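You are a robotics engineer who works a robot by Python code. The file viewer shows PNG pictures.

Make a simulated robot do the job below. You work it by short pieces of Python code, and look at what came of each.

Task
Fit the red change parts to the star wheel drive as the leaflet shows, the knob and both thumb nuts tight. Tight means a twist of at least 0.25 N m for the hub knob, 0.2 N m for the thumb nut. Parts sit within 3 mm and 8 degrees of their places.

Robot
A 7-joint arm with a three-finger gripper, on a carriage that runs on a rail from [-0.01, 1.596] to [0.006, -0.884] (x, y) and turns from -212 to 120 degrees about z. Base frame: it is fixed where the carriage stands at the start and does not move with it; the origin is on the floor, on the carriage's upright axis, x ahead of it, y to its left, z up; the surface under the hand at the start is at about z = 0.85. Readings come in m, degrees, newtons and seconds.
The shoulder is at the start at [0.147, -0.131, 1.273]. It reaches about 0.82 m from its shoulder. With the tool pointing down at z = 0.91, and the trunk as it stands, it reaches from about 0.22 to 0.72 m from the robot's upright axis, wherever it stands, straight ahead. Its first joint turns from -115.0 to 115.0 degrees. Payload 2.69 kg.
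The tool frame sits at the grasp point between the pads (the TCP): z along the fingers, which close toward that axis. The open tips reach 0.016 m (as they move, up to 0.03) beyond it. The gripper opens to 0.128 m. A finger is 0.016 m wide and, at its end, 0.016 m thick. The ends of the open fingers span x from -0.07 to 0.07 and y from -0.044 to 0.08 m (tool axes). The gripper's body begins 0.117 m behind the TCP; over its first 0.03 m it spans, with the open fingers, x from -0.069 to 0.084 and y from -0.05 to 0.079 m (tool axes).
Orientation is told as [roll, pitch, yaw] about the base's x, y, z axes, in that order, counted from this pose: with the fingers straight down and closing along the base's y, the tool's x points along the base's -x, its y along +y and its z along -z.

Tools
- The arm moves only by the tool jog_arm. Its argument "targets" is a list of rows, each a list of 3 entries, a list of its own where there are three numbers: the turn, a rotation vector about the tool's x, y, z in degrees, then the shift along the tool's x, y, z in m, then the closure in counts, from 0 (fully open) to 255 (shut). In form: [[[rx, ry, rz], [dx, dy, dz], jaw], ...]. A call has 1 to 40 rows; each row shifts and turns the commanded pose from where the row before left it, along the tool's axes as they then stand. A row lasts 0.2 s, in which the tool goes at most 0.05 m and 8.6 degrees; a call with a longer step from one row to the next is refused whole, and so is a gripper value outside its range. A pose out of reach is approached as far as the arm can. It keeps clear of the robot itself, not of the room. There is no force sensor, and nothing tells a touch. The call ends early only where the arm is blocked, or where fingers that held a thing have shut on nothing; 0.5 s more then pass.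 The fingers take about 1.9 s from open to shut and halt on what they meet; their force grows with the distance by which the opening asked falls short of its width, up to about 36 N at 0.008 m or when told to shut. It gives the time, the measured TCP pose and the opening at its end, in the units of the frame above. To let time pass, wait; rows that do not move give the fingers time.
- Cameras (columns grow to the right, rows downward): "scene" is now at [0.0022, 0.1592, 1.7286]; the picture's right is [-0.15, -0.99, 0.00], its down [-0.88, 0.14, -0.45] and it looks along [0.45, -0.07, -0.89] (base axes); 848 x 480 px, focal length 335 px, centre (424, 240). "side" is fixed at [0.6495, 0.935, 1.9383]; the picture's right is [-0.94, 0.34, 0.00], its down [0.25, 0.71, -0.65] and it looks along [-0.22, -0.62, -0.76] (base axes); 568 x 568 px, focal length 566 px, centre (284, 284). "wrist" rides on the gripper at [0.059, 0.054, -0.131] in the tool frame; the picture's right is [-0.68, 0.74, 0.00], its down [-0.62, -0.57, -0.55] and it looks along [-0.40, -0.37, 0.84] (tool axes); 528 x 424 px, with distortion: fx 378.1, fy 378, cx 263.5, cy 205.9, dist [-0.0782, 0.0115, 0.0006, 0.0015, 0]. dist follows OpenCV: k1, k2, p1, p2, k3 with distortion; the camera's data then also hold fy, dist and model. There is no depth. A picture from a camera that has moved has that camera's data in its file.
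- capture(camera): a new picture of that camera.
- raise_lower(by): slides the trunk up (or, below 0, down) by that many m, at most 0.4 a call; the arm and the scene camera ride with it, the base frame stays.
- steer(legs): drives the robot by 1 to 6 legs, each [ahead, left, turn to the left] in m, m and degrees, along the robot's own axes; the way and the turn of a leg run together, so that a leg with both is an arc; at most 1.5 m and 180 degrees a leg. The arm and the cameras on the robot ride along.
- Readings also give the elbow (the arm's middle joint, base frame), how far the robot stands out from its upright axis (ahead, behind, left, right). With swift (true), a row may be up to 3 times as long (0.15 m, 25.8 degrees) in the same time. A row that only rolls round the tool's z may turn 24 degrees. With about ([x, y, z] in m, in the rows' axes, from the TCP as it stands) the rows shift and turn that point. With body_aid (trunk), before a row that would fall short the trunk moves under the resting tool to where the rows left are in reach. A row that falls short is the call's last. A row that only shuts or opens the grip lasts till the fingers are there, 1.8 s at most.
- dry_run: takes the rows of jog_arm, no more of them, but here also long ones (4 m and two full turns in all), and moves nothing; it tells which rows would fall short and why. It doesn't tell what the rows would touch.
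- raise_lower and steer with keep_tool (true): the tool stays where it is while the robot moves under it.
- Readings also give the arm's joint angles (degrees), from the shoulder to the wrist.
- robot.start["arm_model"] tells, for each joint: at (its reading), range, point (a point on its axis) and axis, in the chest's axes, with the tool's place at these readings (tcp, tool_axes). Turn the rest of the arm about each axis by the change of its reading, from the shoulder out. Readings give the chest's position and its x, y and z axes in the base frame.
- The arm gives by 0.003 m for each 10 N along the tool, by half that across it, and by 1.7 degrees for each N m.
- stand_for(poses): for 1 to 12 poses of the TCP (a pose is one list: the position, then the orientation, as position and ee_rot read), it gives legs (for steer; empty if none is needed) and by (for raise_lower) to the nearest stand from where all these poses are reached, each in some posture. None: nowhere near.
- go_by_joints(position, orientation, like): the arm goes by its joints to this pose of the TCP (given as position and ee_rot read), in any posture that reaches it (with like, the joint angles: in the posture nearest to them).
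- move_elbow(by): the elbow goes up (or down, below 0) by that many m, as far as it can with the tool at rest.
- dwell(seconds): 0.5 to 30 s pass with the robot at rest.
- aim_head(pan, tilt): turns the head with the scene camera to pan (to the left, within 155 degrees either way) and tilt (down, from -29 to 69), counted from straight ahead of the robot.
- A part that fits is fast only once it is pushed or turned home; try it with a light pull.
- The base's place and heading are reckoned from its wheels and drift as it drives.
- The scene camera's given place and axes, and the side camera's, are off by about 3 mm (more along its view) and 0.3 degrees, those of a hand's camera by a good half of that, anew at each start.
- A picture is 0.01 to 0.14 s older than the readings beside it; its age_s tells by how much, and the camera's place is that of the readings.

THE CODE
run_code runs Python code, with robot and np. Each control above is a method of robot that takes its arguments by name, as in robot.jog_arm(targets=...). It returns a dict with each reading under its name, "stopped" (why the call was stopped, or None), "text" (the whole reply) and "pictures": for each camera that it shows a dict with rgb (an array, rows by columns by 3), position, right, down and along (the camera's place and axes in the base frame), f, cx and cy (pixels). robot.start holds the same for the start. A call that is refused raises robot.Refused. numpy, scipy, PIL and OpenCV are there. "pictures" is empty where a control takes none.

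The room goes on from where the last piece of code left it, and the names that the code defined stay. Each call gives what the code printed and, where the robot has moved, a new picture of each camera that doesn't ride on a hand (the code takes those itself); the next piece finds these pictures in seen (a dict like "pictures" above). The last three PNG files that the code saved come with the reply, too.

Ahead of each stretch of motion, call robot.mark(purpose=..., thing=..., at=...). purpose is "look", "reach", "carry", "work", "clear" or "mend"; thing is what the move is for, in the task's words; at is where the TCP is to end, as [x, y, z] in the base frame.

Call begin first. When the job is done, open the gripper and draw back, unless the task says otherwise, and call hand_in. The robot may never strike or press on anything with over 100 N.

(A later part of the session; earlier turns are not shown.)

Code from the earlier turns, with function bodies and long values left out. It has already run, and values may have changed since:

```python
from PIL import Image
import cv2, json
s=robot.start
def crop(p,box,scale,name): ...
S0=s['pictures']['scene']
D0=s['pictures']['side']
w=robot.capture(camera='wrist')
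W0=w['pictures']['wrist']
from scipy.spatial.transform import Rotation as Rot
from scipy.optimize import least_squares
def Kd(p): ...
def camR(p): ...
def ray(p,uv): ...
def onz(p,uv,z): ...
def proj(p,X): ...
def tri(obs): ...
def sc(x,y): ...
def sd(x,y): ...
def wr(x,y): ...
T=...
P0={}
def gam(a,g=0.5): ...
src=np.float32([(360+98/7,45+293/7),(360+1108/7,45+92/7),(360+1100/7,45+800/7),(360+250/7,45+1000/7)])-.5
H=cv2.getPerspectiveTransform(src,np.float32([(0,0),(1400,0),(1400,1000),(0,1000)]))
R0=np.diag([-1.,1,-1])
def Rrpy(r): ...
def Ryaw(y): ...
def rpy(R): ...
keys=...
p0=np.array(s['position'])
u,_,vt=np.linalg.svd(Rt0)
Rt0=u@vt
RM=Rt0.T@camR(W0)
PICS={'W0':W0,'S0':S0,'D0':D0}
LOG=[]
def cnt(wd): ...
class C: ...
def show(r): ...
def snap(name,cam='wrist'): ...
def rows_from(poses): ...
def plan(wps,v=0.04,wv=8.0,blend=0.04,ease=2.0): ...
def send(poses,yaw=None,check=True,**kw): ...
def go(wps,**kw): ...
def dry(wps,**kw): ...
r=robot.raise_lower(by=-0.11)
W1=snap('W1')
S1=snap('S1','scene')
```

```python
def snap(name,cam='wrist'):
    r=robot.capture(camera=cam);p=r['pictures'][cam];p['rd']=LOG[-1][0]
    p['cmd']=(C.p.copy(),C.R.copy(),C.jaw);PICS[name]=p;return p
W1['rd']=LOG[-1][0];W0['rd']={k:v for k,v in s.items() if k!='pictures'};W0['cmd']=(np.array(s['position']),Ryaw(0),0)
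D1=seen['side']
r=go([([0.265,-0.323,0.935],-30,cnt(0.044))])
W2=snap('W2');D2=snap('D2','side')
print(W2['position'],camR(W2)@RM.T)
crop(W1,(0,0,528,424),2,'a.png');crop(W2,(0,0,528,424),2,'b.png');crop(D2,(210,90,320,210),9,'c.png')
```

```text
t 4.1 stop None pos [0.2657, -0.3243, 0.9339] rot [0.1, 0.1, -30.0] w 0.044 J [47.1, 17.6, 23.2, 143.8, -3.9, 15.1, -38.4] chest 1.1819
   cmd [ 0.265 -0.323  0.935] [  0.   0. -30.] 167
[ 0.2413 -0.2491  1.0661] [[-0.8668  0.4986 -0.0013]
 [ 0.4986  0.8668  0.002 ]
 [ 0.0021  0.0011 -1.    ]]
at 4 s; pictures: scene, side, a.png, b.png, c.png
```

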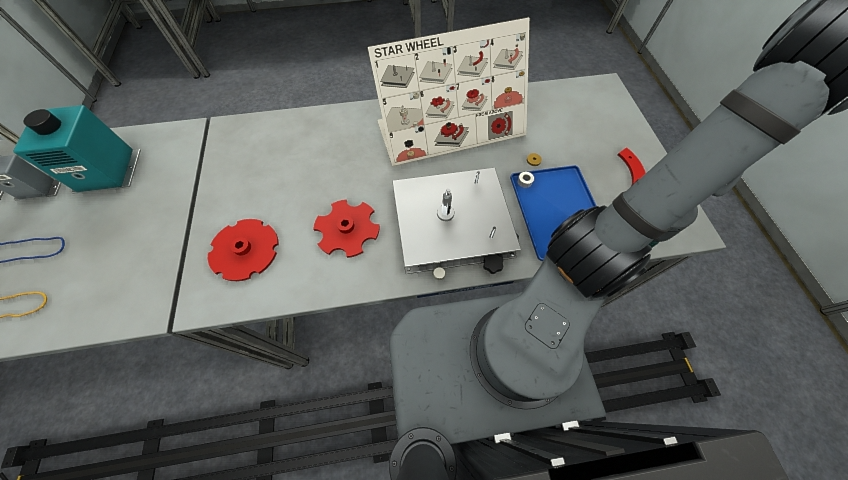

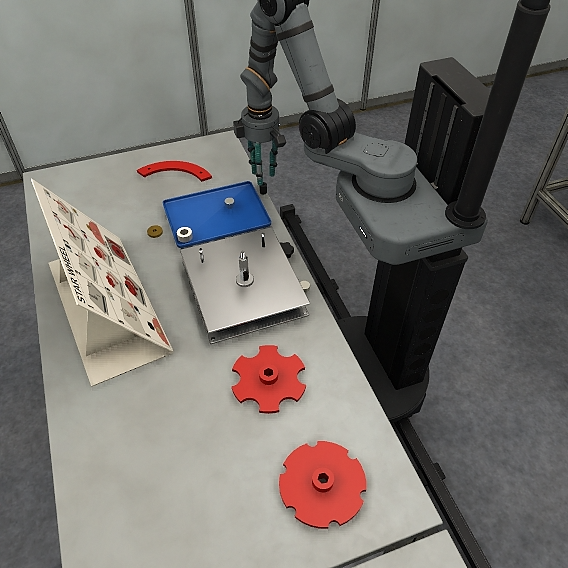

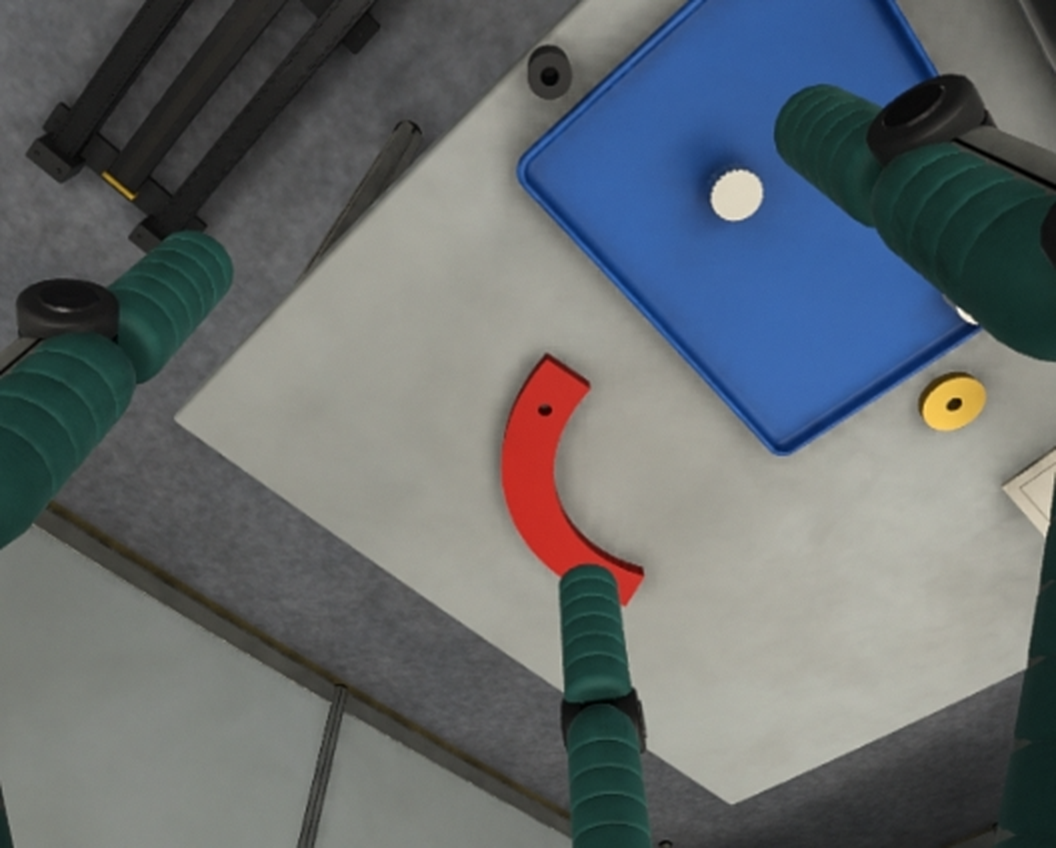

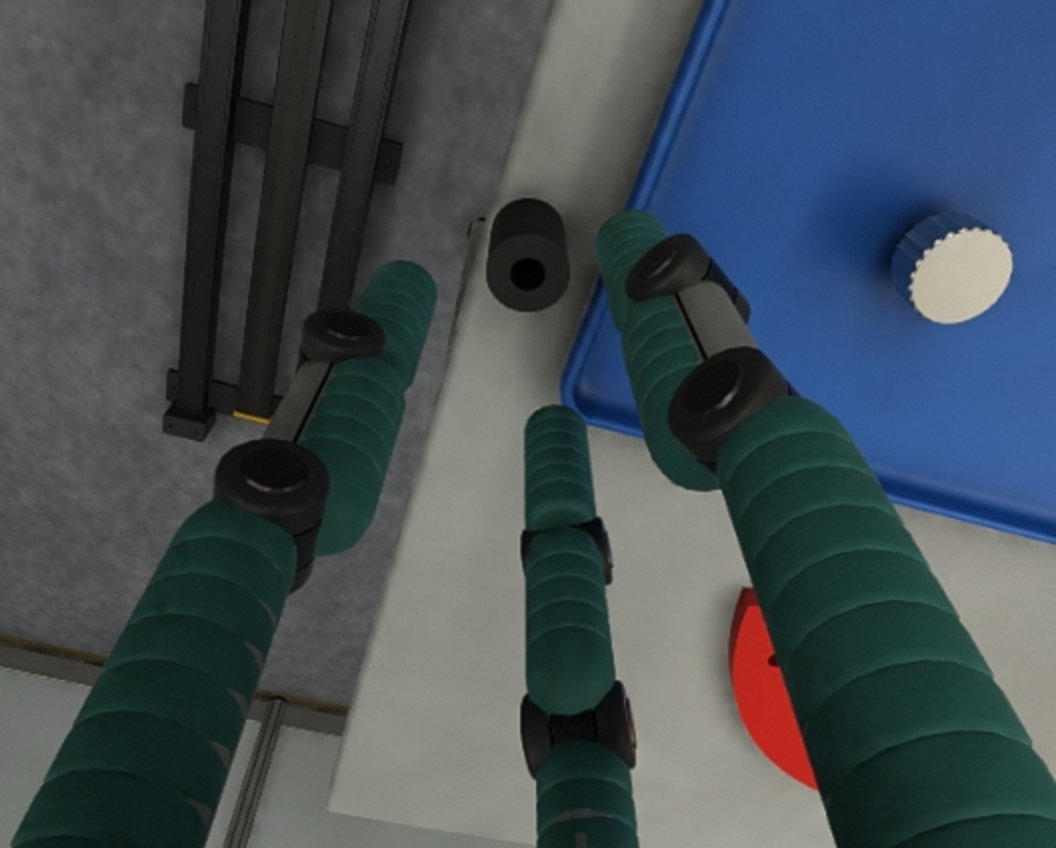

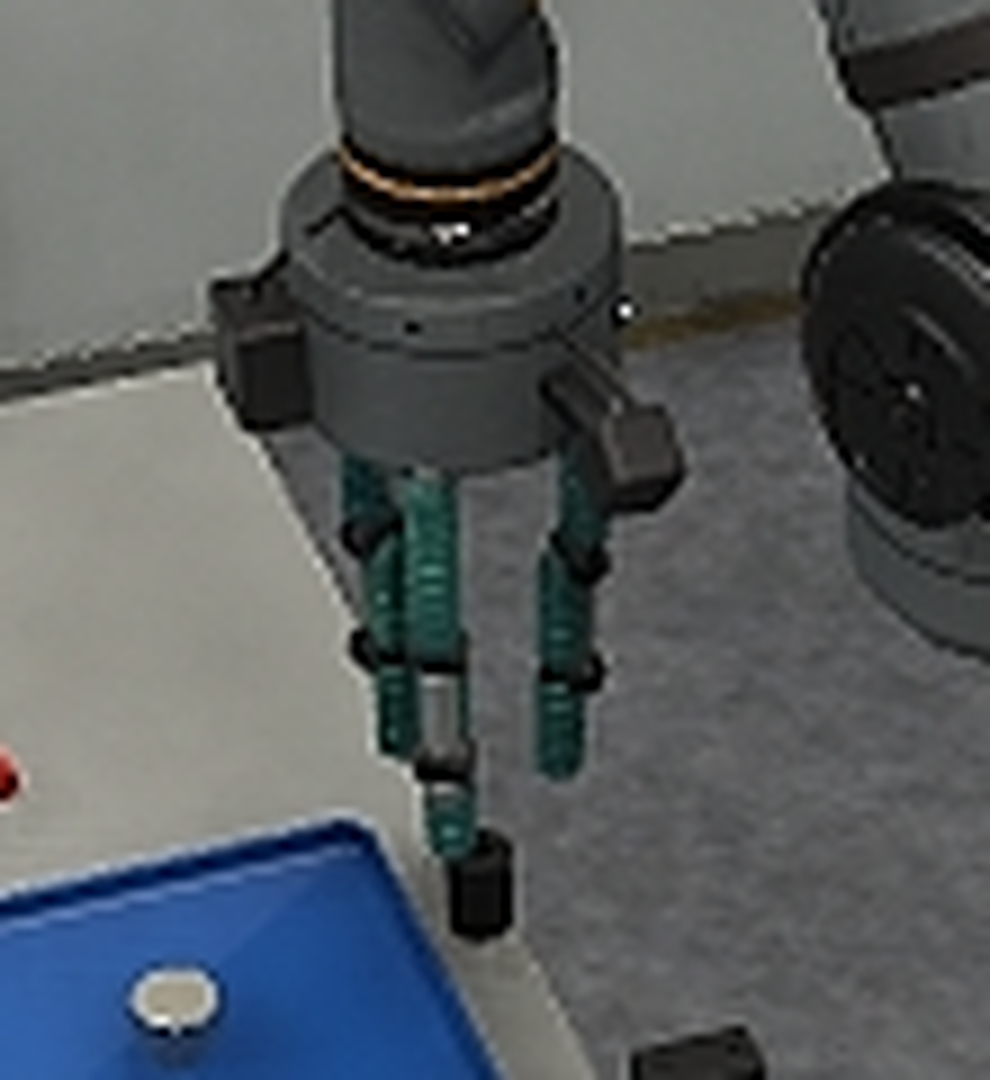

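```python
from scipy.ndimage import map_coordinates,gaussian_filter
AM=s['arm_model']
def fk(J,chest):
    T=np.eye(4)
    for q,q0,pt,ax in zip(J,AM['at'],AM['point'],AM['axis']):
        ax=np.array(ax)/np.linalg.norm(ax);R=Rot.from_rotvec(ax*(q-q0),degrees=True).as_matrix();M=np.eye(4);M[:3,:3]=R;M[:3,3]=np.array(pt)-R@pt;T=T@M
    return T[:3,:3]@AM['tcp']+T[:3,3]+chest,T[:3,:3]@Rt0
for n in ['W0','W1','W2']:
    p=PICS[n];rd=p['rd'];Rc=camR(p)@RM.T
    f=fk(rd['joint angles'],np.array([0,0,rd['chest position'][2]]))
    print(n,'read',rd['position'],rd['ee_rot'],'fk',f[0],rpy(f[1]).round(2),'cam',rpy(Rc).round(2),'mount',Rc.T@(p['position']-rd['position']),'chest',rd['chest position'],rd['robot x, y, heading'])
print(RM)
crop(gam(W2['rgb'],0.6),(160,80,380,290),6,'a.png')
print(tri([(W2,wr(528,273)),(W1,wr(549,76)),(D0,sd(800,205))]))
for z in (0.868,0.872,0.876): print(onz(W2,wr(528,273),z))
```

```text
W0 read [0.27, -0.3402, 1.2543] [0.0, 0.1, 0.1] fk [ 0.2702 -0.3403  1.2532] [-0.03  0.02  0.14] cam [-0.01 -0.    0.  ] mount [ 0.0596  0.0537 -0.131 ] chest [0.0007, 0.0003, 1.2932] [0.0009, 0.0005, 0.4]
W1 read [0.2689, -0.3412, 1.144] [0.0, 0.1, 0.1] fk [ 0.2698 -0.3405  1.1419] [-0.03  0.02  0.04] cam [-0.1   0.03  0.03] mount [ 0.0579  0.0542 -0.132 ] chest [-0.0006, -0.0008, 1.1819] [0.0009, 0.0005, 0.4]
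W2 read [0.2657, -0.3243, 0.9339] [0.1, 0.1, -30.0] fk [ 0.2658 -0.3246  0.9328] [  0.01   0.06 -29.99] cam [  0.06   0.12 -29.91] mount [ 0.0589  0.0532 -0.132 ] chest [-0.0008, -0.0009, 1.1819] [0.0009, 0.0005, 0.4]
[[-0.6771 -0.6153 -0.4037]
 [ 0.7359 -0.5662 -0.3712]
 [-0.0001 -0.5484  0.8362]]
(array([ 0.2656, -0.3246,  0.8705]), [array([ 1.1, -3.7]), array([-0.7,  2.1]), array([ 0.3, -0.2])])
[ 0.266  -0.3279  0.868 ]
[ 0.2655 -0.3263  0.872 ]
[ 0.265  -0.3247  0.876 ]
at 4 s; pictures: a.png
```

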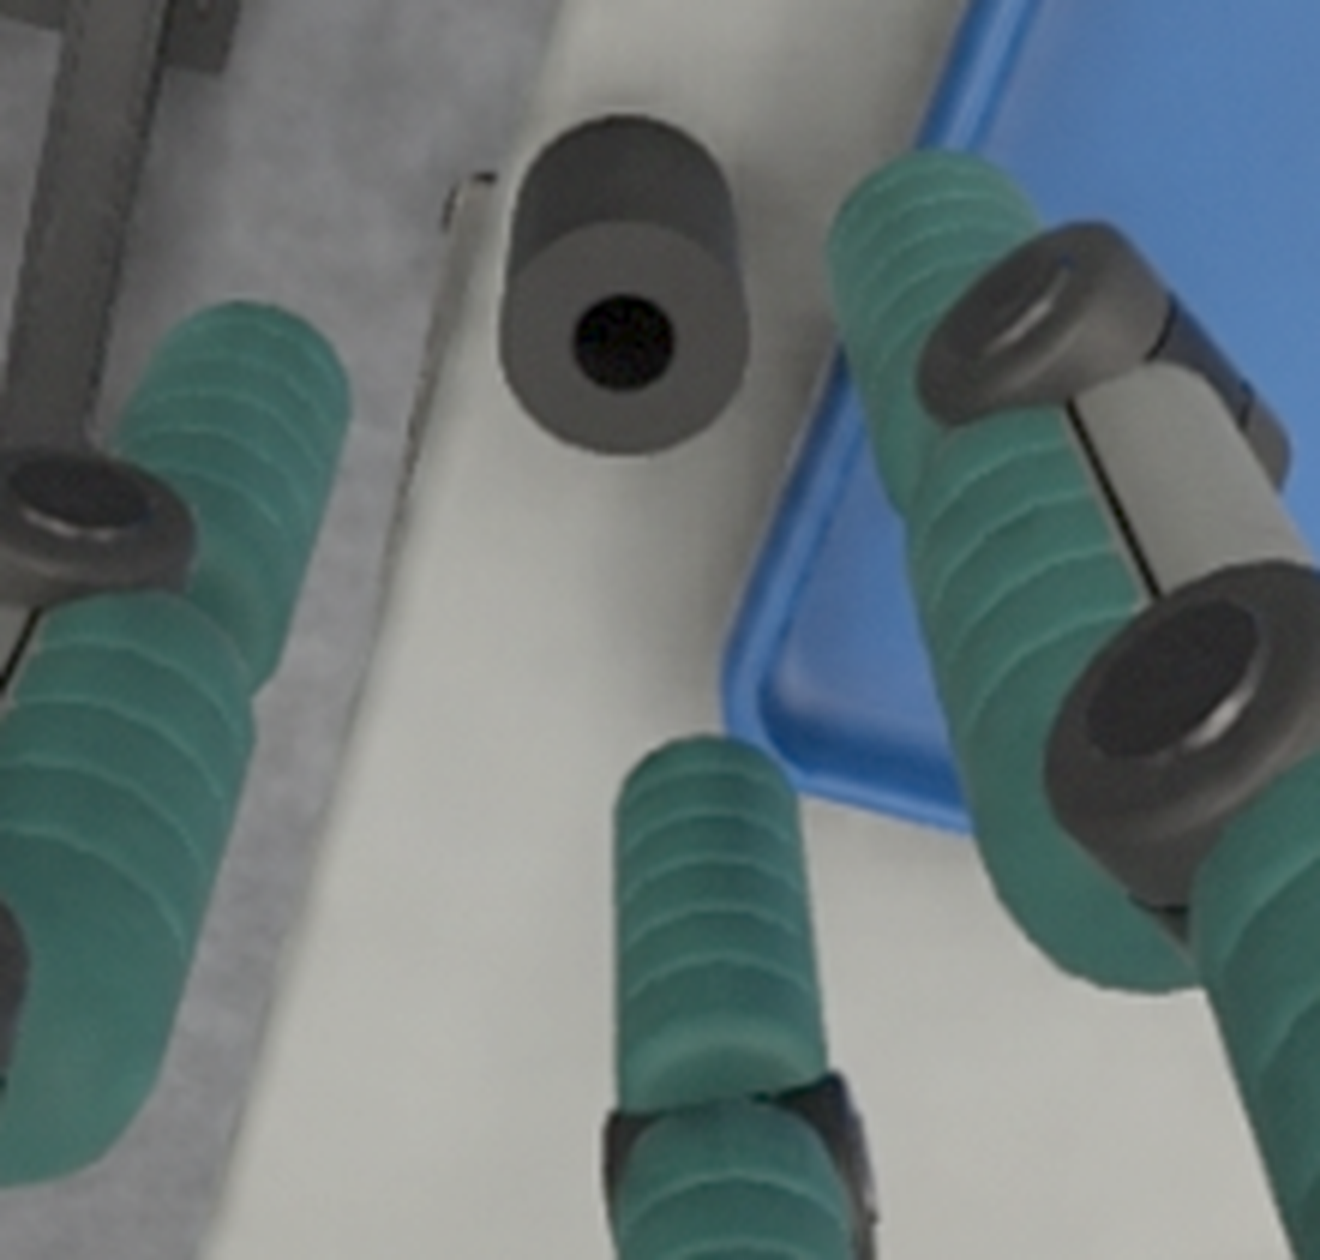

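```python
PM=np.array([0.059,0.054,-0.131])
def toolcam(dm=np.zeros(6)):
    R=Rot.from_rotvec(dm[3:]).as_matrix()@RM
    q={k:W0[k] for k in('f','fy','cx','cy','dist')};q.update(position=PM+dm[:3],right=R[:,0],down=R[:,1],along=R[:,2]);return q
def rays(p,UV):
    K,d=Kd(p);n=cv2.undistortPointsIter(np.array(UV,float).reshape(-1,1,2),K,d,None,None,(3,30,1e-9))[:,0]
    v=np.c_[n,np.ones(len(n))]@camR(p).T;return np.array(p['position'],float),v/np.linalg.norm(v,axis=1)[:,None]
def edge_search(img,uv,nrm,rng=3,sign=0,minc=6,sig=0.6):
    """subpixel strongest colour edge along the normals"""
    im=img.astype(float)
    if im.ndim==2: im=im[...,None]
    t=np.arange(-rng-1,rng+1.01,0.1);P=uv[:,None,:]+t[None,:,None]*nrm[:,None,:]
    prof=np.stack([map_coordinates(gaussian_filter(im[...,c],sig),[P[...,1],P[...,0]],order=3,mode='nearest') for c in range(im.shape[2])],-1)
    g=(prof[:,20:]-prof[:,:-20])[:, :]/2;g=(prof[:,15:-5]-prof[:,5:-15]);tt=t[10:-10]
    G=np.linalg.norm(g,axis=2)/np.sqrt(im.shape[2]) if sign==0 else sign*g.mean(2)
    i=G.argmax(1);c=G[np.arange(len(i)),i];ok=(c>minc)&(i>0)&(i<len(tt)-1)
    return uv+tt[i][:,None]*nrm,ok
def overlay(p,box,scale,name,pts=[],curves=[],g=1.0):
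    im=np.array(Image.fromarray(gam(p['rgb'],g)).crop(box).resize((int((box[2]-box[0])*scale),int((box[3]-box[1])*scale)),Image.LANCZOS))
    f=lambda u:((np.atleast_2d(u)+.5-np.array(box[:2]))*scale-.5)
    for c in curves: cv2.polylines(im,[(f(c)*16).astype(np.int32)],False,(255,255,0),1,cv2.LINE_AA,4)
    for P in pts:
        for q in f(P): cv2.circle(im,tuple((q*16).astype(int).tolist()),28,(255,0,255),-1,cv2.LINE_AA,4)
    Image.fromarray(im).save(name)
FA=np.radians([90,210,330])
def tipedges(p,wd,z,dm=np.zeros(6),fingers=(0,1,2),rng=7):
    tc=toolcam(dm);out={}
    a=p['rgb'].astype(float)
    for k in fingers:
        c=np.array([(wd/2+.008)*np.cos(FA[k]),(wd/2+.008)*np.sin(FA[k]),z])
        u=proj(tc,c)[0];d=proj(tc,c+[0,0,.005])[0]-u;a0=np.arctan2(d[1],d[0]);an=a0+np.radians(np.linspace(-88,88,25))
        n=np.c_[np.cos(an),np.sin(an)];rp=378*.008/((c-tc['position'])@tc['along'])
        e,ok=edge_search(p['rgb'],u+rp*n,n,rng=rng,minc=4);out[k]=e[ok]
    return out
E0=tipedges(W1,0.128,0.008);E2=tipedges(W2,0.044,0.021)
overlay(W1,(0,0,528,424),2.5,'a.png',pts=list(E0.values()))
overlay(W2,(160,80,380,290),5,'b.png',pts=list(E2.values()))
tc=toolcam()
for E,wd,z in((E0,.128,.008),(E2,.044,.021)):
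  for k,e in E.items():
    o,v=rays(tc,e)
    f=lambda c:np.linalg.norm(np.cross(c-o,v),axis=1)-.008
    c0=np.array([(wd/2+.008)*np.cos(FA[k]),(wd/2+.008)*np.sin(FA[k]),z])
    r_=least_squares(f,c0,loss='soft_l1',f_scale=1e-4);c=r_.x
    print(wd,k,c,'nom',c0,'at nom z',o+(c-o)*(z-o[2])/(c[2]-o[2]),np.std(r_.fun))
```

```text
0.128 0 [-0.0001  0.0722  0.011 ] nom [0.    0.072 0.008] at nom z [0.0012 0.0718 0.008 ] 5.9419557687205974e-05
0.128 1 [-0.0627 -0.036   0.0105] nom [-0.0624 -0.036   0.008 ] at nom z [-0.0605 -0.0344  0.008 ] 0.00016392982531723816
0.128 2 [ 0.0622 -0.0361  0.0111] nom [ 0.0624 -0.036   0.008 ] at nom z [ 0.0621 -0.0341  0.008 ] 0.0005917624114925564
0.044 0 [-0.0013  0.0299  0.0289] nom [0.    0.03  0.021] at nom z [0.0017 0.0311 0.021 ] 0.00081584958735335
0.044 1 [-0.0254 -0.0142  0.0233] nom [-0.026 -0.015  0.021] at nom z [-0.0242 -0.0132  0.021 ] 0.00034378627698299877
0.044 2 [ 0.026  -0.0151  0.0253] nom [ 0.026 -0.015  0.021] at nom z [ 0.0269 -0.0132  0.021 ] 0.0007745540503201178
at 4 s; pictures: a.png, b.png
```

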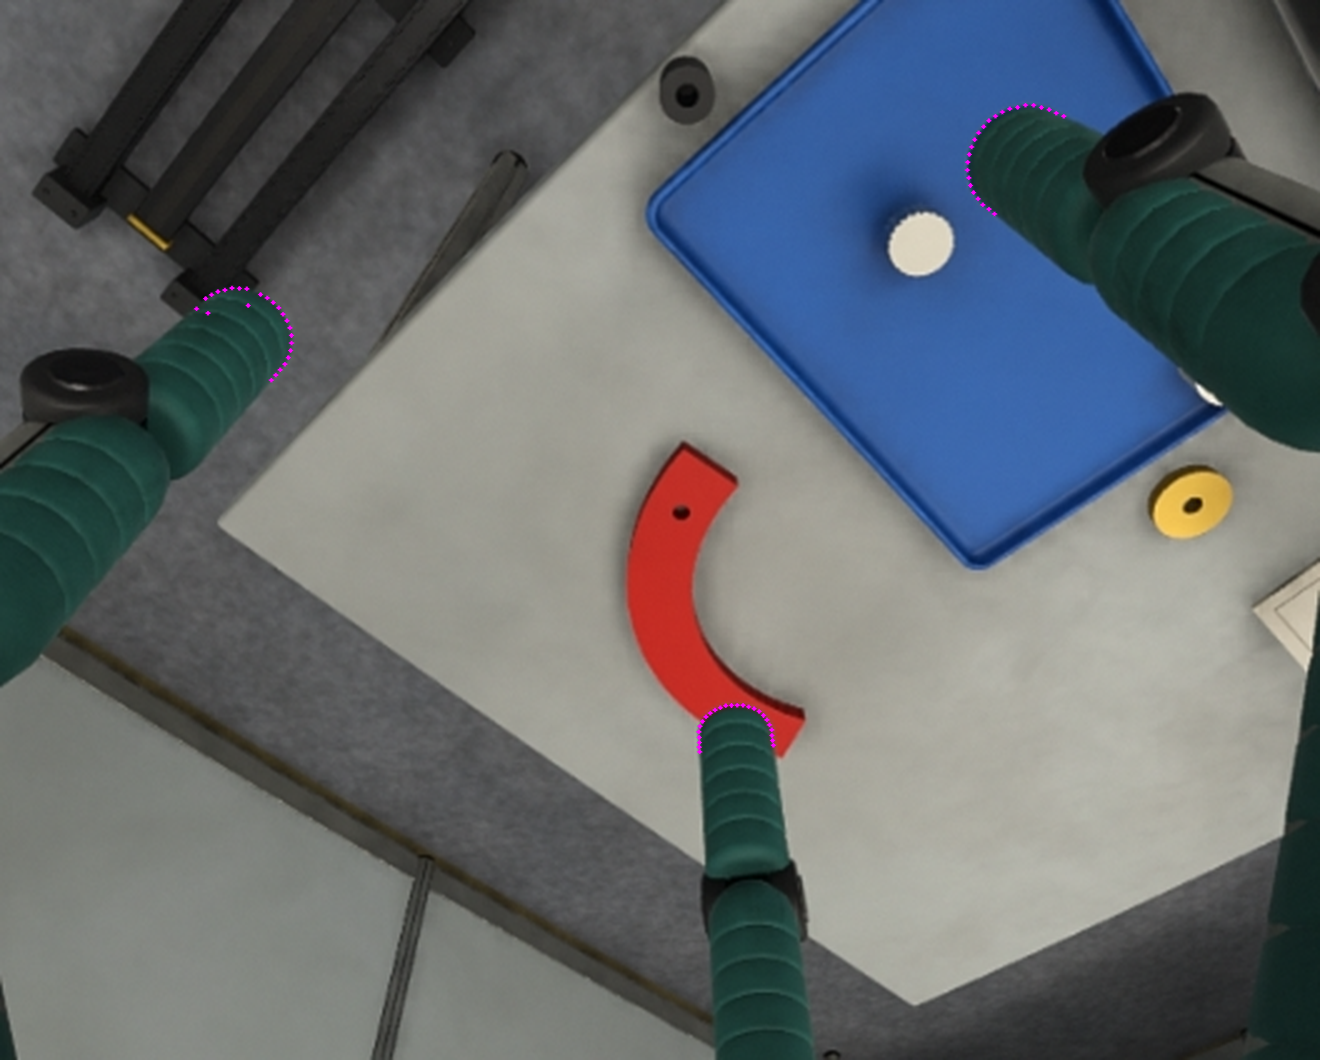

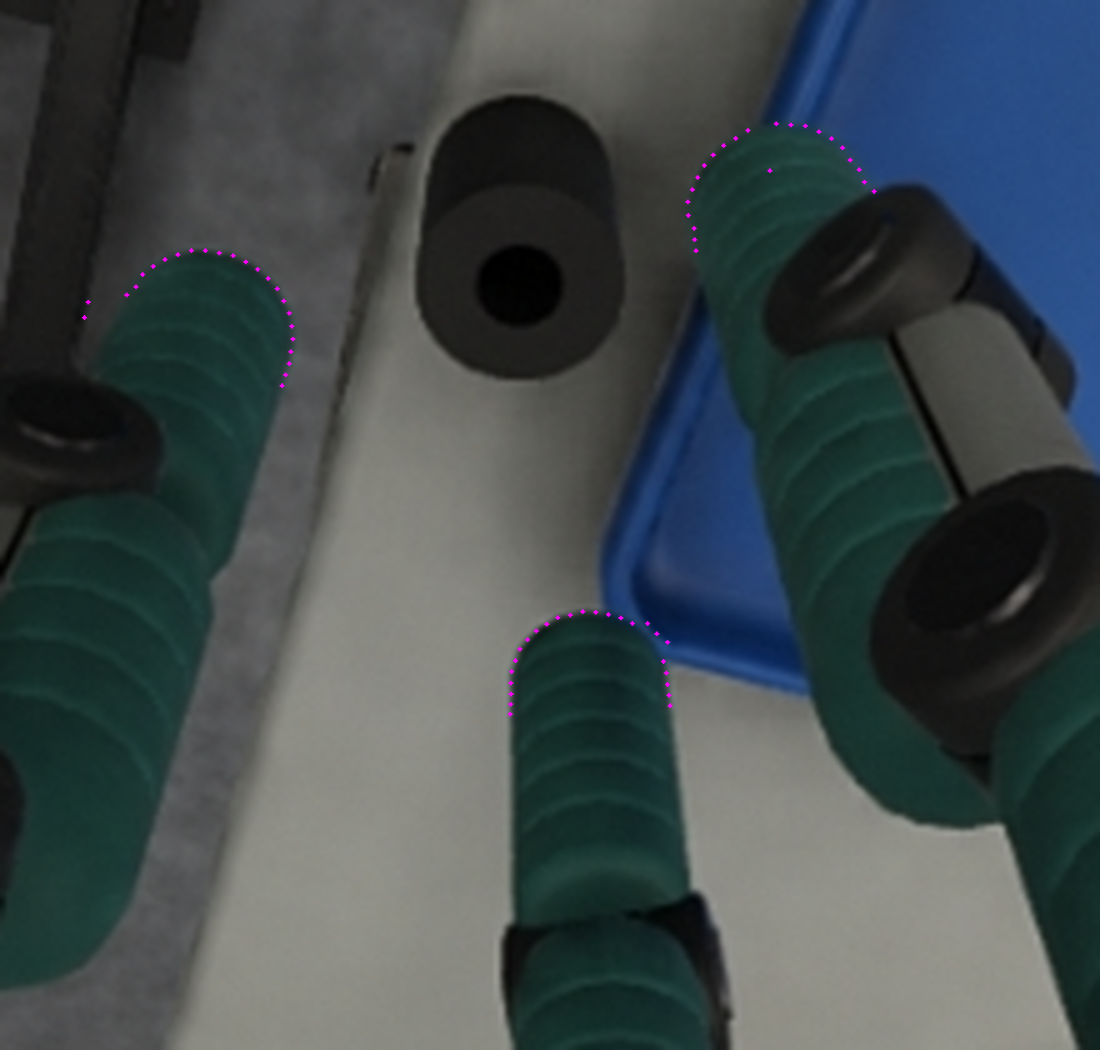

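```python
OBS={}   # (pic,feature)->(uv,sigma)
X={}     # feature -> xyz
CAL={'W':np.zeros(6),'S':np.zeros(6),'D':np.zeros(6)};DP={}
def prior_pose(n):
    p=PICS[n];rd=p['rd'];Rc=camR(p)@RM.T
    f=fk(rd['joint angles'],np.zeros(3))
    Rm=Rot.from_matrix(np.array([Rc,Rrpy(rd['ee_rot']),f[1]])).mean().as_matrix()
    return (np.array(rd['position'])+np.array(p['position'])-Rm@PM)/2,Rm
PP={}
def tcp_pose(n,dp=None):
    if n not in PP:PP[n]=prior_pose(n)
    p,R=PP[n];d=DP.get(n,np.zeros(6)) if dp is None else dp
    return p+d[:3],Rot.from_rotvec(d[3:]).as_matrix()@R
def cam(n,cal=None,dp=None):
    p=PICS[n];q={k:p[k] for k in('f','fy','cx','cy','dist','rgb') if k in p};c=CAL[n[0]] if cal is None else cal
    if n[0]=='W':
        t,R=tcp_pose(n,dp);pos=t+R@(PM+c[:3]);Rc=R@Rot.from_rotvec(c[3:]).as_matrix()@RM
    else:
        d=(DP.get(n,np.zeros(6)) if dp is None else dp)*(n[0]=='S')
        pos=np.array(p['position'])+c[:3]+d[:3];Rc=Rot.from_rotvec(c[3:]+d[3:]).as_matrix()@camR(p);q['cx']-=.5;q['cy']-=.5
    q.update(position=pos,right=Rc[:,0],down=Rc[:,1],along=Rc[:,2]);return q
def circ(c,r,n=48,a0=0,a1=360):
    a=np.radians(np.linspace(a0,a1,n));return np.array(c)+r*np.c_[np.cos(a),np.sin(a),0*a]
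def fitcirc(q,c,r,rng=3,a0=0,a1=360,fixr=False,sign=0,n=60,img=None,minc=4,it=3):
    c=np.array(c,float)
    for i in range(it):
        uv=proj(q,circ(c,r,n,a0,a1));u2=proj(q,circ(c,r,n,a0+.1,a1+.1));t=u2-uv;nr=np.c_[t[:,1],-t[:,0]];nr/=np.linalg.norm(nr,axis=1)[:,None]
        nr*=np.sign(((uv-proj(q,c))*nr).sum(1))[:,None]
        e,ok=edge_search(q['rgb'] if img is None else img,uv,nr,rng=rng if i==0 else min(rng,1.5),sign=sign,minc=minc);e=e[ok]
        o,v=rays(q,e);P=o+v*((c[2]-o[2])/v[:,2])[:,None];px=np.linalg.norm(c-o)/q['f']
        f=lambda x:(np.linalg.norm(P[:,:2]-x[:2],axis=1)-(r if fixr else x[2]))/px
        z=least_squares(f,[c[0],c[1],r],loss='cauchy',f_scale=.25,x_scale=1e-3);c[:2]=z.x[:2];r=r if fixr else z.x[2]
    return c,r,e,np.median(np.abs(z.fun))
def addc(n,f,uv,z,r,sig=.25,**kw):
    q=cam(n);c0=onz(q,uv,z) if uv is not None else X[f]
    c,rr,e,m=fitcirc(q,c0,r,**kw);OBS[n,f]=(proj(q,c)[0],sig);X.setdefault(f,c);print(n,f,c,'r %.4f res %.2f n %d'%(rr,m,len(e)));return e
def addp(n,f,uv,sig=.5,z=.87):
    OBS[n,f]=(np.array(uv,float),sig);X.setdefault(f,onz(cam(n),uv,z))
EXTRA=[]  # functions of (X,CAL) giving residuals
def BA(verbose=True):
    fs=sorted({f for _,f in OBS});fs=[f for f in fs if sum(g==f for _,g in OBS)>1 or f in KEEP];ns=sorted({n for n,f in OBS if f in fs});nd=[n for n in ns if n[0]!='D']
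    x0=np.concatenate([CAL[k] for k in'WSD']+[DP.get(n,np.zeros(6)) for n in nd]+[X[f] for f in fs]);o=18+6*len(nd)
    d=np.radians(1);sg=np.r_[[.0012]*3,[.15*d]*3,[.003]*3,[.3*d]*3,[.003]*3,[.3*d]*3,np.concatenate([np.r_[[.0004]*3,[.05*d]*3] if n[0]=='W' else np.r_[[.0006]*3,[.08*d]*3] for n in nd])]
    by={n:[f for f in fs if (n,f) in OBS] for n in ns};fi={f:i for i,f in enumerate(fs)}
    NU={}
    for n in ns:
        K,dd=Kd(cam(n));NU[n]=(cv2.undistortPointsIter(np.array([OBS[n,f][0] for f in by[n]]).reshape(-1,1,2),K,dd,None,None,(3,30,1e-9))[:,0],np.array([OBS[n,f][1] for f in by[n]])/K[0,0],[fi[f] for f in by[n]])
    def un(x): return {k:x[6*i:6*i+6] for i,k in enumerate('WSD')},{n:x[18+6*i:24+6*i] for i,n in enumerate(nd)},x[o:].reshape(-1,3)
    cache={}
    def res(x):
        cal,dp,P=un(x);out=[x[:o]/sg]
        for n in ns:
            key=(n,cal[n[0]].tobytes(),dp[n].tobytes() if n in dp else 0)
            if key not in cache:
                q=cam(n,cal[n[0]],dp.get(n,np.zeros(6)));cache[key]=(q['position'],np.array([q['right'],q['down'],q['along']]).T)
            t,R=cache[key];u,sgm,ii=NU[n];Y=(P[ii]-t)@R;out.append(((Y[:,:2]/Y[:,2:]-u)/sgm[:,None]).ravel())
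        Xd={f:P[i] for f,i in fi.items()}
        for e in EXTRA: out.append(np.atleast_1d(e(Xd,cal)))
        return np.concatenate(out)
    z=least_squares(res,x0,x_scale=1e-3,loss='soft_l1',f_scale=2.5,max_nfev=12);cal,dp,P=un(z.x);CAL.update(cal);DP.update(dp)
    sd_=np.sqrt(np.diag(np.linalg.pinv(z.jac.T@z.jac)))
    for f in fs:X[f]=P[fi[f]]
    print('cost',round(z.cost,1),'n',len(z.fun)-len(z.x))
    for i,k in enumerate('WSD'):print(k,CAL[k][:3]*1e3,np.degrees(CAL[k][3:]),'sd',(sd_[6*i:6*i+3]*1e3).round(2))
    for f in fs:
        rr={n:np.linalg.norm(proj(cam(n),X[f])[0]-OBS[n,f][0])/OBS[n,f][1] for n in ns if (n,f) in OBS}
        if verbose is True or f in verbose or max(rr.values())>3: print('%-16s'%f,X[f],(sd_[o+3*fi[f]:o+3*fi[f]+3]*1e3).round(2),len(rr),{n:round(v,1) for n,v in rr.items() if v>3})
KEEP=set()
nm={id(S0):'S0',id(D0):'D0',id(W0):'W0'}
for k,o in T.items():
    if k.startswith('leaflet') or k=='table corner':continue
    X[k]=P0[k]
    for p,uv in o: addp(nm[id(p)],k,uv,1.0 if k in('knob','nut2') or 'stud' in k else .4)
addc('W2','spacer1 top',wr(528,273),.873,.0045,sign=1);addc('W1','spacer1 top',wr(549,76),.873,.0045,sign=1,rng=1.5);addc('W0','spacer1 top',wr(544,47),.873,.0045,sign=1,rng=1.5)
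for n,uv in(('W0',(697,145)),('W1',(737,195)),('W2',(960,275))):addc(n,'nut tray',wr(*uv),.868,.014,sign=-1)
for n,uv in(('W0',(890,329)),('W1',(954,404))):addc(n,'washer',wr(*uv),.851,.0045,sign=1,rng=1.5)
for n,uv in(('W0',(542,333)),('W1',(545,410))):addc(n,'guide hole near',wr(*uv),.851,.0045,sign=1,rng=1.5)
addc('W0','guide hole far',wr(591,489),.851,.0045,sign=1,rng=1.5)
for f,a,b in(('g1',(544,288),(548,356)),('g2',(578,312),(589,386)),('g3',(627,485),(644,574)),('g4',(614,516),(627,606))):
    addp('W0',f,wr(*a),.7,.85);addp('W1',f,wr(*b),.7,.85)
BA()
```

```text
W2 spacer1 top [ 0.2656 -0.3258  0.873 ] r 0.0047 res 0.10 n 60
W1 spacer1 top [ 0.264  -0.3221  0.873 ] r 0.0045 res 0.02 n 60
W0 spacer1 top [ 0.2638 -0.3216  0.873 ] r 0.0045 res 0.02 n 60
W0 nut tray [ 0.3788 -0.287   0.868 ] r 0.0142 res 0.09 n 60
W1 nut tray [ 0.3796 -0.2875  0.868 ] r 0.0141 res 0.09 n 60
W2 nut tray [ 0.3847 -0.2907  0.868 ] r 0.0144 res 0.14 n 59
W0 washer [ 0.6053 -0.2562  0.851 ] r 0.0052 res 0.00 n 60
W1 washer [ 0.6063 -0.2569  0.851 ] r 0.0051 res 0.08 n 60
W0 guide hole near [ 0.4209 -0.4647  0.851 ] r 0.0044 res 0.06 n 60
W1 guide hole near [ 0.4216 -0.4658  0.851 ] r 0.0044 res 0.11 n 60
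W0 guide hole far [ 0.5691 -0.5374  0.851 ] r 0.0042 res 0.01 n 60
cost 30.0 n 42
W [ 0.3126 -0.5171  4.1624] [ 0.0749 -0.0518  0.0071] sd [1.03 1.   2.47]
S [ 1.527  -0.379  -0.4173] [ 0.0017 -0.0661  0.036 ] sd [2.44 2.42 2.56]
D [-0.2304  1.0204  0.5714] [-0.0371  0.0254  0.0217] sd [2.76 2.72 2.74]
c far left       [0.5557 0.1592 0.8901] [1.81 2.01 3.28] 2 {}
c far right      [ 0.5585 -0.121   0.8879] [1.69 2.07 3.43] 2 {}
c near left      [0.3064 0.1567 0.8893] [1.76 1.96 3.3 ] 2 {}
c near right     [ 0.3092 -0.1235  0.8873] [1.53 2.03 3.55] 2 {}
collar           [ 0.53   -0.2101  0.8638] [1.69 2.21 3.64] 2 {}
g1               [ 0.3923 -0.4377  0.8496] [ 5.88  4.96 14.92] 2 {}
g2               [ 0.4258 -0.4321  0.8501] [ 6.13  4.29 13.16] 2 {}
g3               [ 0.5866 -0.5109  0.8499] [ 8.76  5.43 11.07] 2 {}
g4               [ 0.607  -0.543   0.8497] [ 9.08  6.07 10.94] 2 {}
guide hole far   [ 0.5684 -0.5386  0.8495] [2.07 2.19 3.9 ] 3 {}
guide hole near  [ 0.4207 -0.4658  0.8501] [1.56 1.75 3.72] 3 {}
knob             [ 0.2905 -0.0558  0.8652] [2.41 3.41 5.54] 2 {}
nut tray         [ 0.3782 -0.2887  0.8694] [1.22 1.18 3.11] 5 {}
nut2             [0.288  0.0783 0.863 ] [2.44 3.07 5.27] 2 {}
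shaft base       [0.4312 0.0391 0.8985] [1.64 1.93 3.25] 2 {}
shaft top        [0.4324 0.0395 0.9939] [1.54 1.83 2.93] 2 {}
spacer1 top      [ 0.2641 -0.3232  0.8721] [1.08 1.22 3.18] 4 {}
stud far bot     [ 0.5148 -0.0584  0.8903] [2.58 3.53 5.2 ] 2 {}
stud far top     [ 0.5139 -0.0579  0.9353] [2.51 3.4  4.89] 2 {}
stud near bot    [ 0.3512 -0.06    0.8898] [2.41 3.39 5.31] 2 {}
stud near top    [ 0.3516 -0.0599  0.9335] [2.36 3.27 5.01] 2 {}
washer           [ 0.6041 -0.2583  0.8504] [1.67 1.44 3.27] 4 {}
wheel1 top       [0.4569 0.2957 0.8718] [1.97 2.05 3.39] 2 {}
wheel2 top       [0.4334 0.5562 0.8736] [2.41 2.23 3.79] 2 {}
at 4 s; pictures: none, as the robot has not moved
```

```python
W2b=snap('W2b');print(W2b['position'],W2['position'],W2['age_s'],W2b['age_s'])
print(np.abs(W2b['rgb'].astype(int)-W2['rgb']).mean())
CAL['W'][:]=0
for n in('W2','W2b'):
    DP.pop(n,None)
    q=cam(n);c,r_,e,m=fitcirc(q,onz(q,wr(528,273),.88),.0045,sign=1);print(c,r_,proj(q,c))
    c,r_,e,m=fitcirc(q,c,.011,sign=1,a0=190,a1=380);print(c,r_,proj(q,c),m)
    for h in(.028,.03,.032):
        cb,rb,e,m=fitcirc(q,c-[0,0,h],r_,sign=1,a0=30,a1=180,fixr=True);print(h,cb,m)
D1['rd']=W1['rd'];PICS['D1']=D1
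ims=[]
for dn,wn,wd,z in(('D0','W0',.128,.016),('D1','W1',.128,.016),('D2','W2',.044,.03)):
    t,R=tcp_pose(wn);q=cam(dn,np.zeros(6));cs=[]
    for k in range(3):
        c=np.array([(wd/2+.008)*np.cos(FA[k]),(wd/2+.008)*np.sin(FA[k]),z])
        cs+=[proj(q,t+circ(c-[0,0,.004],.008)@R.T),proj(q,t+circ(c,.004)@R.T)]
    u=proj(q,t)[0].astype(int);overlay(q,(u[0]-40,u[1]-25,u[0]+40,u[1]+25),10,'t.png',curves=cs);ims.append(np.array(Image.open('t.png')))
Image.fromarray(np.vstack(ims)).save('a.png')
```

```text
[ 0.2413 -0.2491  1.0661] [ 0.2413 -0.2491  1.0661] 0.093 0.093
1.963453818848866
[ 0.2647 -0.323   0.88  ] 0.004569880034587338 [[263.4771 136.7568]]
[ 0.2647 -0.3229  0.88  ] 0.011038940203095138 [[263.5351 136.5775]] 0.026285281053078792
0.028 [ 0.2646 -0.3223  0.852 ] 0.09639161263978807
0.03 [ 0.2647 -0.3229  0.85  ] 0.08084623715569603
0.032 [ 0.2649 -0.3235  0.848 ] 0.09575631688581485
[ 0.2647 -0.323   0.88  ] 0.004568136954354931 [[263.4704 136.7209]]
[ 0.2647 -0.3229  0.88  ] 0.011035674363330429 [[263.5089 136.5854]] 0.04856671356748489
0.028 [ 0.2645 -0.3223  0.852 ] 0.09767737847453241
0.03 [ 0.2647 -0.3229  0.85  ] 0.06746727515162579
0.032 [ 0.2649 -0.3235  0.848 ] 0.005009809769945849
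at 4 s; pictures: t.png, a.png
```

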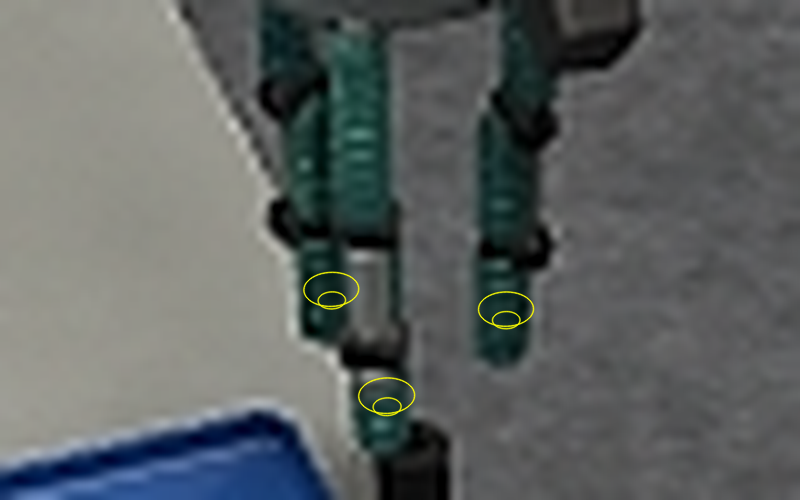

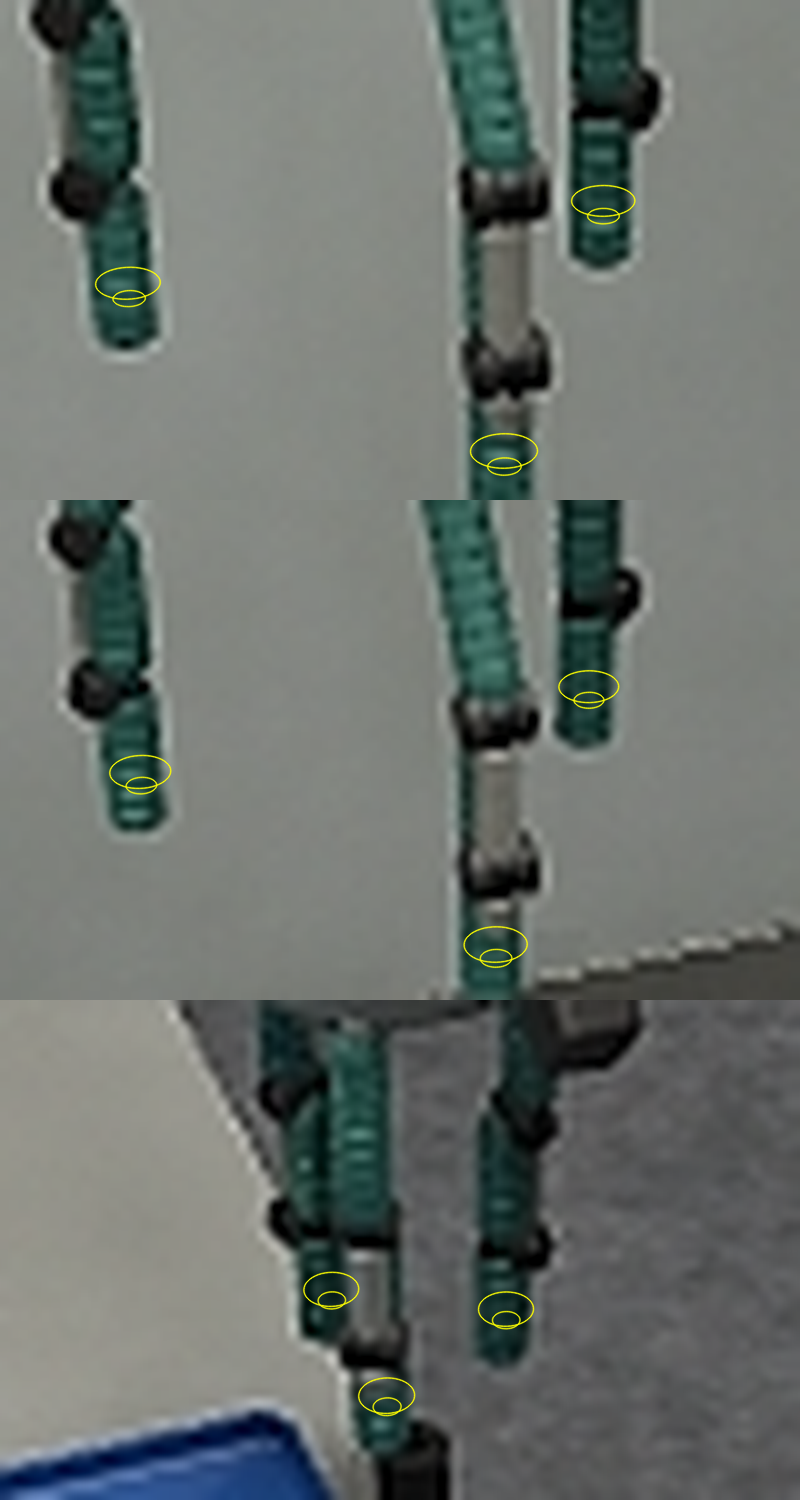

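```python
TIPD=[]
for dn,wn,wd,z,off in(('D0','W0',.128,.016,(-.25,4.35)),('D1','W1',.128,.016,(-.45,3.85)),('D2','W2',.044,.03,(-.5,3.9))):
    t,R=tcp_pose(wn);P=t+R@[0,0,z];TIPD.append((P,proj(cam(dn,np.zeros(6)),P)[0]+off))
_c={}
def ex_tipd(Xd,cal):
    k=cal['D'].tobytes()
    if k not in _c:
        q=cam('D0',cal['D']);_c[k]=np.concatenate([(proj(q,P)[0]-u)/.3 for P,u in TIPD])
    return _c[k]
# open fingertips as seen by the wrist camera (apparent sphere centres)
tc=toolcam();TIPW=[]
for k,e in E0.items():
    o,v=rays(tc,e);f=lambda c:np.linalg.norm(np.cross(c-o,v),axis=1)-.008
    c0=np.array([.072*np.cos(FA[k]),.072*np.sin(FA[k]),.011]);c=least_squares(f,c0,loss='cauchy',f_scale=1e-4).x;TIPW.append((c0,proj(tc,c)[0]))
def ex_tipw(Xd,cal):
    k=b'w'+cal['W'].tobytes()
    if k not in _c:
        q=toolcam(cal['W']);_c[k]=np.concatenate([(proj(q,P)[0]-u)/.8 for P,u in TIPW])
    return _c[k]
EXTRA[:]=[ex_tipd,ex_tipw]
DP.clear();BA()
```

```text
cost 93.8 n 54
W [-0.1202 -0.3764  1.5722] [0.0622 0.0251 0.0224] sd [0.37 0.41 0.52]
S [ 1.9293 -0.6429 -0.5545] [-0.0068 -0.0871  0.0575] sd [2.45 2.4  2.52]
D [0.121  2.6523 2.0064] [-0.0971  0.053   0.0166] sd [2.64 2.88 2.84]
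c far left       [0.5555 0.1589 0.8905] [1.6  1.77 2.75] 2 {}
c far right      [ 0.5584 -0.1213  0.8885] [1.38 1.86 2.62] 2 {}
c near left      [0.3062 0.1563 0.8898] [1.52 1.74 2.81] 2 {}
c near right     [ 0.309  -0.1237  0.8879] [1.2  1.83 2.88] 2 {}
collar           [ 0.5298 -0.2104  0.8644] [1.35 2.   2.8 ] 2 {}
g1               [ 0.3922 -0.438   0.8497] [ 5.85  4.92 14.78] 2 {}
g2               [ 0.4259 -0.4325  0.8503] [ 6.09  4.2  13.11] 2 {}
g3               [ 0.5867 -0.5113  0.8501] [ 8.75  5.33 10.93] 2 {}
g4               [ 0.607  -0.5435  0.8499] [ 9.07  5.98 10.75] 2 {}
guide hole far   [ 0.5683 -0.5389  0.8505] [1.5  1.69 2.52] 3 {}
guide hole near  [ 0.4208 -0.4662  0.8509] [1.06 1.28 2.45] 3 {}
knob             [ 0.2905 -0.0559  0.8654] [2.24 3.3  5.21] 2 {}
nut tray         [ 0.378  -0.2885  0.871 ] [0.79 0.68 1.9 ] 5 {}
nut2             [0.288  0.0782 0.8631] [2.27 2.93 4.98] 2 {}
shaft base       [0.431  0.0388 0.8991] [1.39 1.71 2.63] 2 {}
shaft top        [0.4321 0.0392 0.9945] [1.29 1.64 2.36] 2 {}
spacer1 top      [ 0.2638 -0.3232  0.8735] [0.53 0.71 2.01] 4 {}
stud far bot     [ 0.5148 -0.0585  0.8905] [2.42 3.41 4.8 ] 2 {}
stud far top     [ 0.5138 -0.058   0.9355] [2.35 3.28 4.51] 2 {}
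stud near bot    [ 0.3512 -0.0601  0.89  ] [2.25 3.27 4.97] 2 {}
stud near top    [ 0.3515 -0.06    0.9337] [2.19 3.16 4.67] 2 {}
washer           [ 0.6043 -0.2582  0.8513] [1.25 0.97 1.8 ] 4 {}
wheel1 top       [0.4566 0.2953 0.8721] [1.74 1.8  2.99] 2 {}
wheel2 top       [0.4331 0.5559 0.8737] [2.16 1.96 3.58] 2 {}
at 4 s; pictures: none, as the robot has not moved
```

```python
def BA(verbose=True,iters=5):
    fs=sorted({f for _,f in OBS});fs=[f for f in fs if sum(g==f for _,g in OBS)>1 or f in KEEP];ns=sorted({n for n,f in OBS if f in fs});nd=[n for n in ns if n[0]!='D']
    x=np.concatenate([CAL[k] for k in'WSD']+[DP.get(n,np.zeros(6)) for n in nd]+[X[f] for f in fs]);o=18+6*len(nd)
    d=np.radians(1);sg=np.r_[[.0012]*3,[.15*d]*3,[.003,.003,.006],[.3*d]*3,[.003,.005,.005],[.3*d]*3,np.concatenate([np.r_[[.0005]*3,[.05*d]*3] if n[0]=='W' else np.r_[[.0006]*3,[.08*d]*3] for n in nd])]
    by={n:[f for f in fs if (n,f) in OBS] for n in ns};fi={f:i for i,f in enumerate(fs)}
    NU={}
    for n in ns:
        K,dd=Kd(cam(n));NU[n]=(cv2.undistortPointsIter(np.array([OBS[n,f][0] for f in by[n]]).reshape(-1,1,2),K,dd,None,None,(3,30,1e-9))[:,0],np.array([OBS[n,f][1] for f in by[n]])/K[0,0],[fi[f] for f in by[n]])
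    def un(x): return {k:x[6*i:6*i+6].copy() for i,k in enumerate('WSD')},{n:x[18+6*i:24+6*i].copy() for i,n in enumerate(nd)},x[o:].reshape(-1,3).copy()
    cache={}
    def res(x):
        cal,dp,P=un(x);out=[x[:o]/sg]
        for n in ns:
            key=(n,cal[n[0]].tobytes(),dp[n].tobytes() if n in dp else 0)
            if key not in cache:
                q=cam(n,cal[n[0]],dp.get(n,np.zeros(6)));cache[key]=(q['position'],np.array([q['right'],q['down'],q['along']]).T)
            t,R=cache[key];u,sgm,ii=NU[n];Y=(P[ii]-t)@R;out.append(((Y[:,:2]/Y[:,2:]-u)/sgm[:,None]).ravel())
        Xd={f:P[i] for f,i in fi.items()}
        for e in EXTRA: out.append(np.atleast_1d(e(Xd,cal)))
        return np.concatenate(out)
    for it in range(iters):
        r=res(x)
        if it in(0,2): J=np.array([(res(x+1e-6*e)-r)/1e-6 for e in np.eye(len(x))]).T
        w_=1/(1+(r/3)**2)**.5 if it else np.ones(len(r));w_[:o]=1
        Hs=J.T@(J*w_[:,None])+np.eye(len(x))*1e-2;x=x-np.linalg.solve(Hs,J.T@(w_*r))
    r=res(x);cal,dp,P=un(x);CAL.update(cal);DP.update(dp);sd_=np.sqrt(np.diag(np.linalg.inv(Hs)))
    for f in fs:X[f]=P[fi[f]]
    print('chi2',round(r@r,1),'n',len(r)-len(x))
    for i,k in enumerate('WSD'):print(k,(CAL[k][:3]*1e3).round(2),np.degrees(CAL[k][3:]).round(3),'sd',(sd_[6*i:6*i+3]*1e3).round(2))
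    for f in fs:
        rr={n:np.linalg.norm(proj(cam(n),X[f])[0]-OBS[n,f][0])/OBS[n,f][1] for n in ns if (n,f) in OBS}
        if verbose is True or f in verbose or max(rr.values())>3.5: print('%-16s'%f,X[f],(sd_[o+3*fi[f]:o+3*fi[f]+3]*1e3).round(2),len(rr),{n:float(round(v,1)) for n,v in rr.items() if v>3})
BA()
```

```text
chi2 16.1 n 54
W [0.4  0.16 0.54] [ 0.13  -0.148  0.07 ] sd [0.35 0.35 0.42]
S [ 2.09 -1.66  2.16] [-0.085 -0.117  0.129] sd [2.39 2.36 3.53]
D [-0.63 -1.32  2.44] [-0.188  0.272  0.072] sd [2.64 3.6  3.2 ]
c far left       [0.5519 0.1576 0.8996] [1.43 1.91 2.75] 2 {}
c far right      [ 0.5548 -0.12    0.8993] [1.23 1.83 2.31] 2 {}
c near left      [0.304  0.1548 0.9001] [1.37 1.83 2.69] 2 {}
c near right     [ 0.307  -0.1221  0.9007] [1.07 1.76 2.28] 2 {}
collar           [ 0.5263 -0.2081  0.8763] [1.2  1.91 2.33] 2 {}
g1               [ 0.3973 -0.4417  0.841 ] [ 5.67  4.75 14.29] 2 {}
g2               [ 0.4231 -0.4301  0.8605] [ 5.89  4.05 12.52] 2 {}
g3               [ 0.5809 -0.5078  0.8611] [ 8.41  5.13 10.36] 2 {}
g4               [ 0.6037 -0.5413  0.8576] [ 8.87  5.85 10.4 ] 2 {}
guide hole far   [ 0.5635 -0.5348  0.8615] [1.28 1.5  1.95] 3 {}
guide hole near  [ 0.4175 -0.4628  0.8619] [0.91 1.09 1.82] 3 {}
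knob             [ 0.2885 -0.0552  0.8786] [2.13 3.25 4.83] 2 {}
nut tray         [ 0.3762 -0.2886  0.8787] [0.65 0.57 1.05] 5 {}
nut2             [0.2858 0.0772 0.8751] [2.17 2.94 4.71] 2 {}
shaft base       [0.4281 0.0384 0.9094] [1.23 1.76 2.43] 2 {}
shaft top        [0.4295 0.0388 1.0038] [1.17 1.68 2.19] 2 {}
spacer1 top      [ 0.2639 -0.3222  0.8821] [0.46 0.6  1.16] 4 {}
stud far bot     [ 0.5112 -0.058   0.9017] [2.3  3.39 4.57] 2 {}
stud far top     [ 0.5104 -0.0576  0.9462] [2.25 3.26 4.28] 2 {}
stud near bot    [ 0.3487 -0.0595  0.9025] [2.14 3.23 4.62] 2 {}
stud near top    [ 0.3491 -0.0593  0.9457] [2.08 3.11 4.34] 2 {}
washer           [ 0.6007 -0.2587  0.8591] [1.12 0.88 1.41] 4 {}
wheel1 top       [0.4535 0.2929 0.881 ] [1.57 1.99 3.13] 2 {}
wheel2 top       [0.4299 0.552  0.8813] [1.97 2.22 4.01] 2 {}
at 4 s; pictures: none, as the robot has not moved
```

```python
q=cam('W2');print('rim',[onz(q,wr(*u),.86) for u in((562,385),(640,170),(690,30))]);print(tcp_pose('W2')[0])
def rel(n,target): return PICS[n]['cmd'][0]+np.array(target)-tcp_pose(n)[0]
tg=rel('W2',[0.264,-0.3225,0.894]);print(tg)
robot.mark(purpose='reach',thing='first spacer',at=tg.tolist())
ps,y=plan([(tg,-30,cnt(0.036))],v=0.02)
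ps.append((tg,Ryaw(-30),cnt(0.016)))
r=send(ps,y)
W3=snap('W3');crop(gam(W3['rgb'],.7),(0,0,528,424),2,'a.png')
```

```text
rim [array([ 0.2882, -0.3637,  0.86  ]), array([ 0.2865, -0.293 ,  0.86  ]), array([ 0.2854, -0.2566,  0.86  ])]
[ 0.2651 -0.3246  0.9344]
[ 0.2639 -0.3209  0.8946]
t 6.6 stop None pos [0.2642, -0.3203, 0.8938] rot [0.1, 0.1, -30.0] w 0.0207 J [46.0, 19.4, 32.9, 144.9, -1.0, 2.7, -35.7] chest 1.1819
   cmd [ 0.2639 -0.3209  0.8946] [  0.   0. -30.] 223
at 7 s; pictures: scene, side, a.png
```

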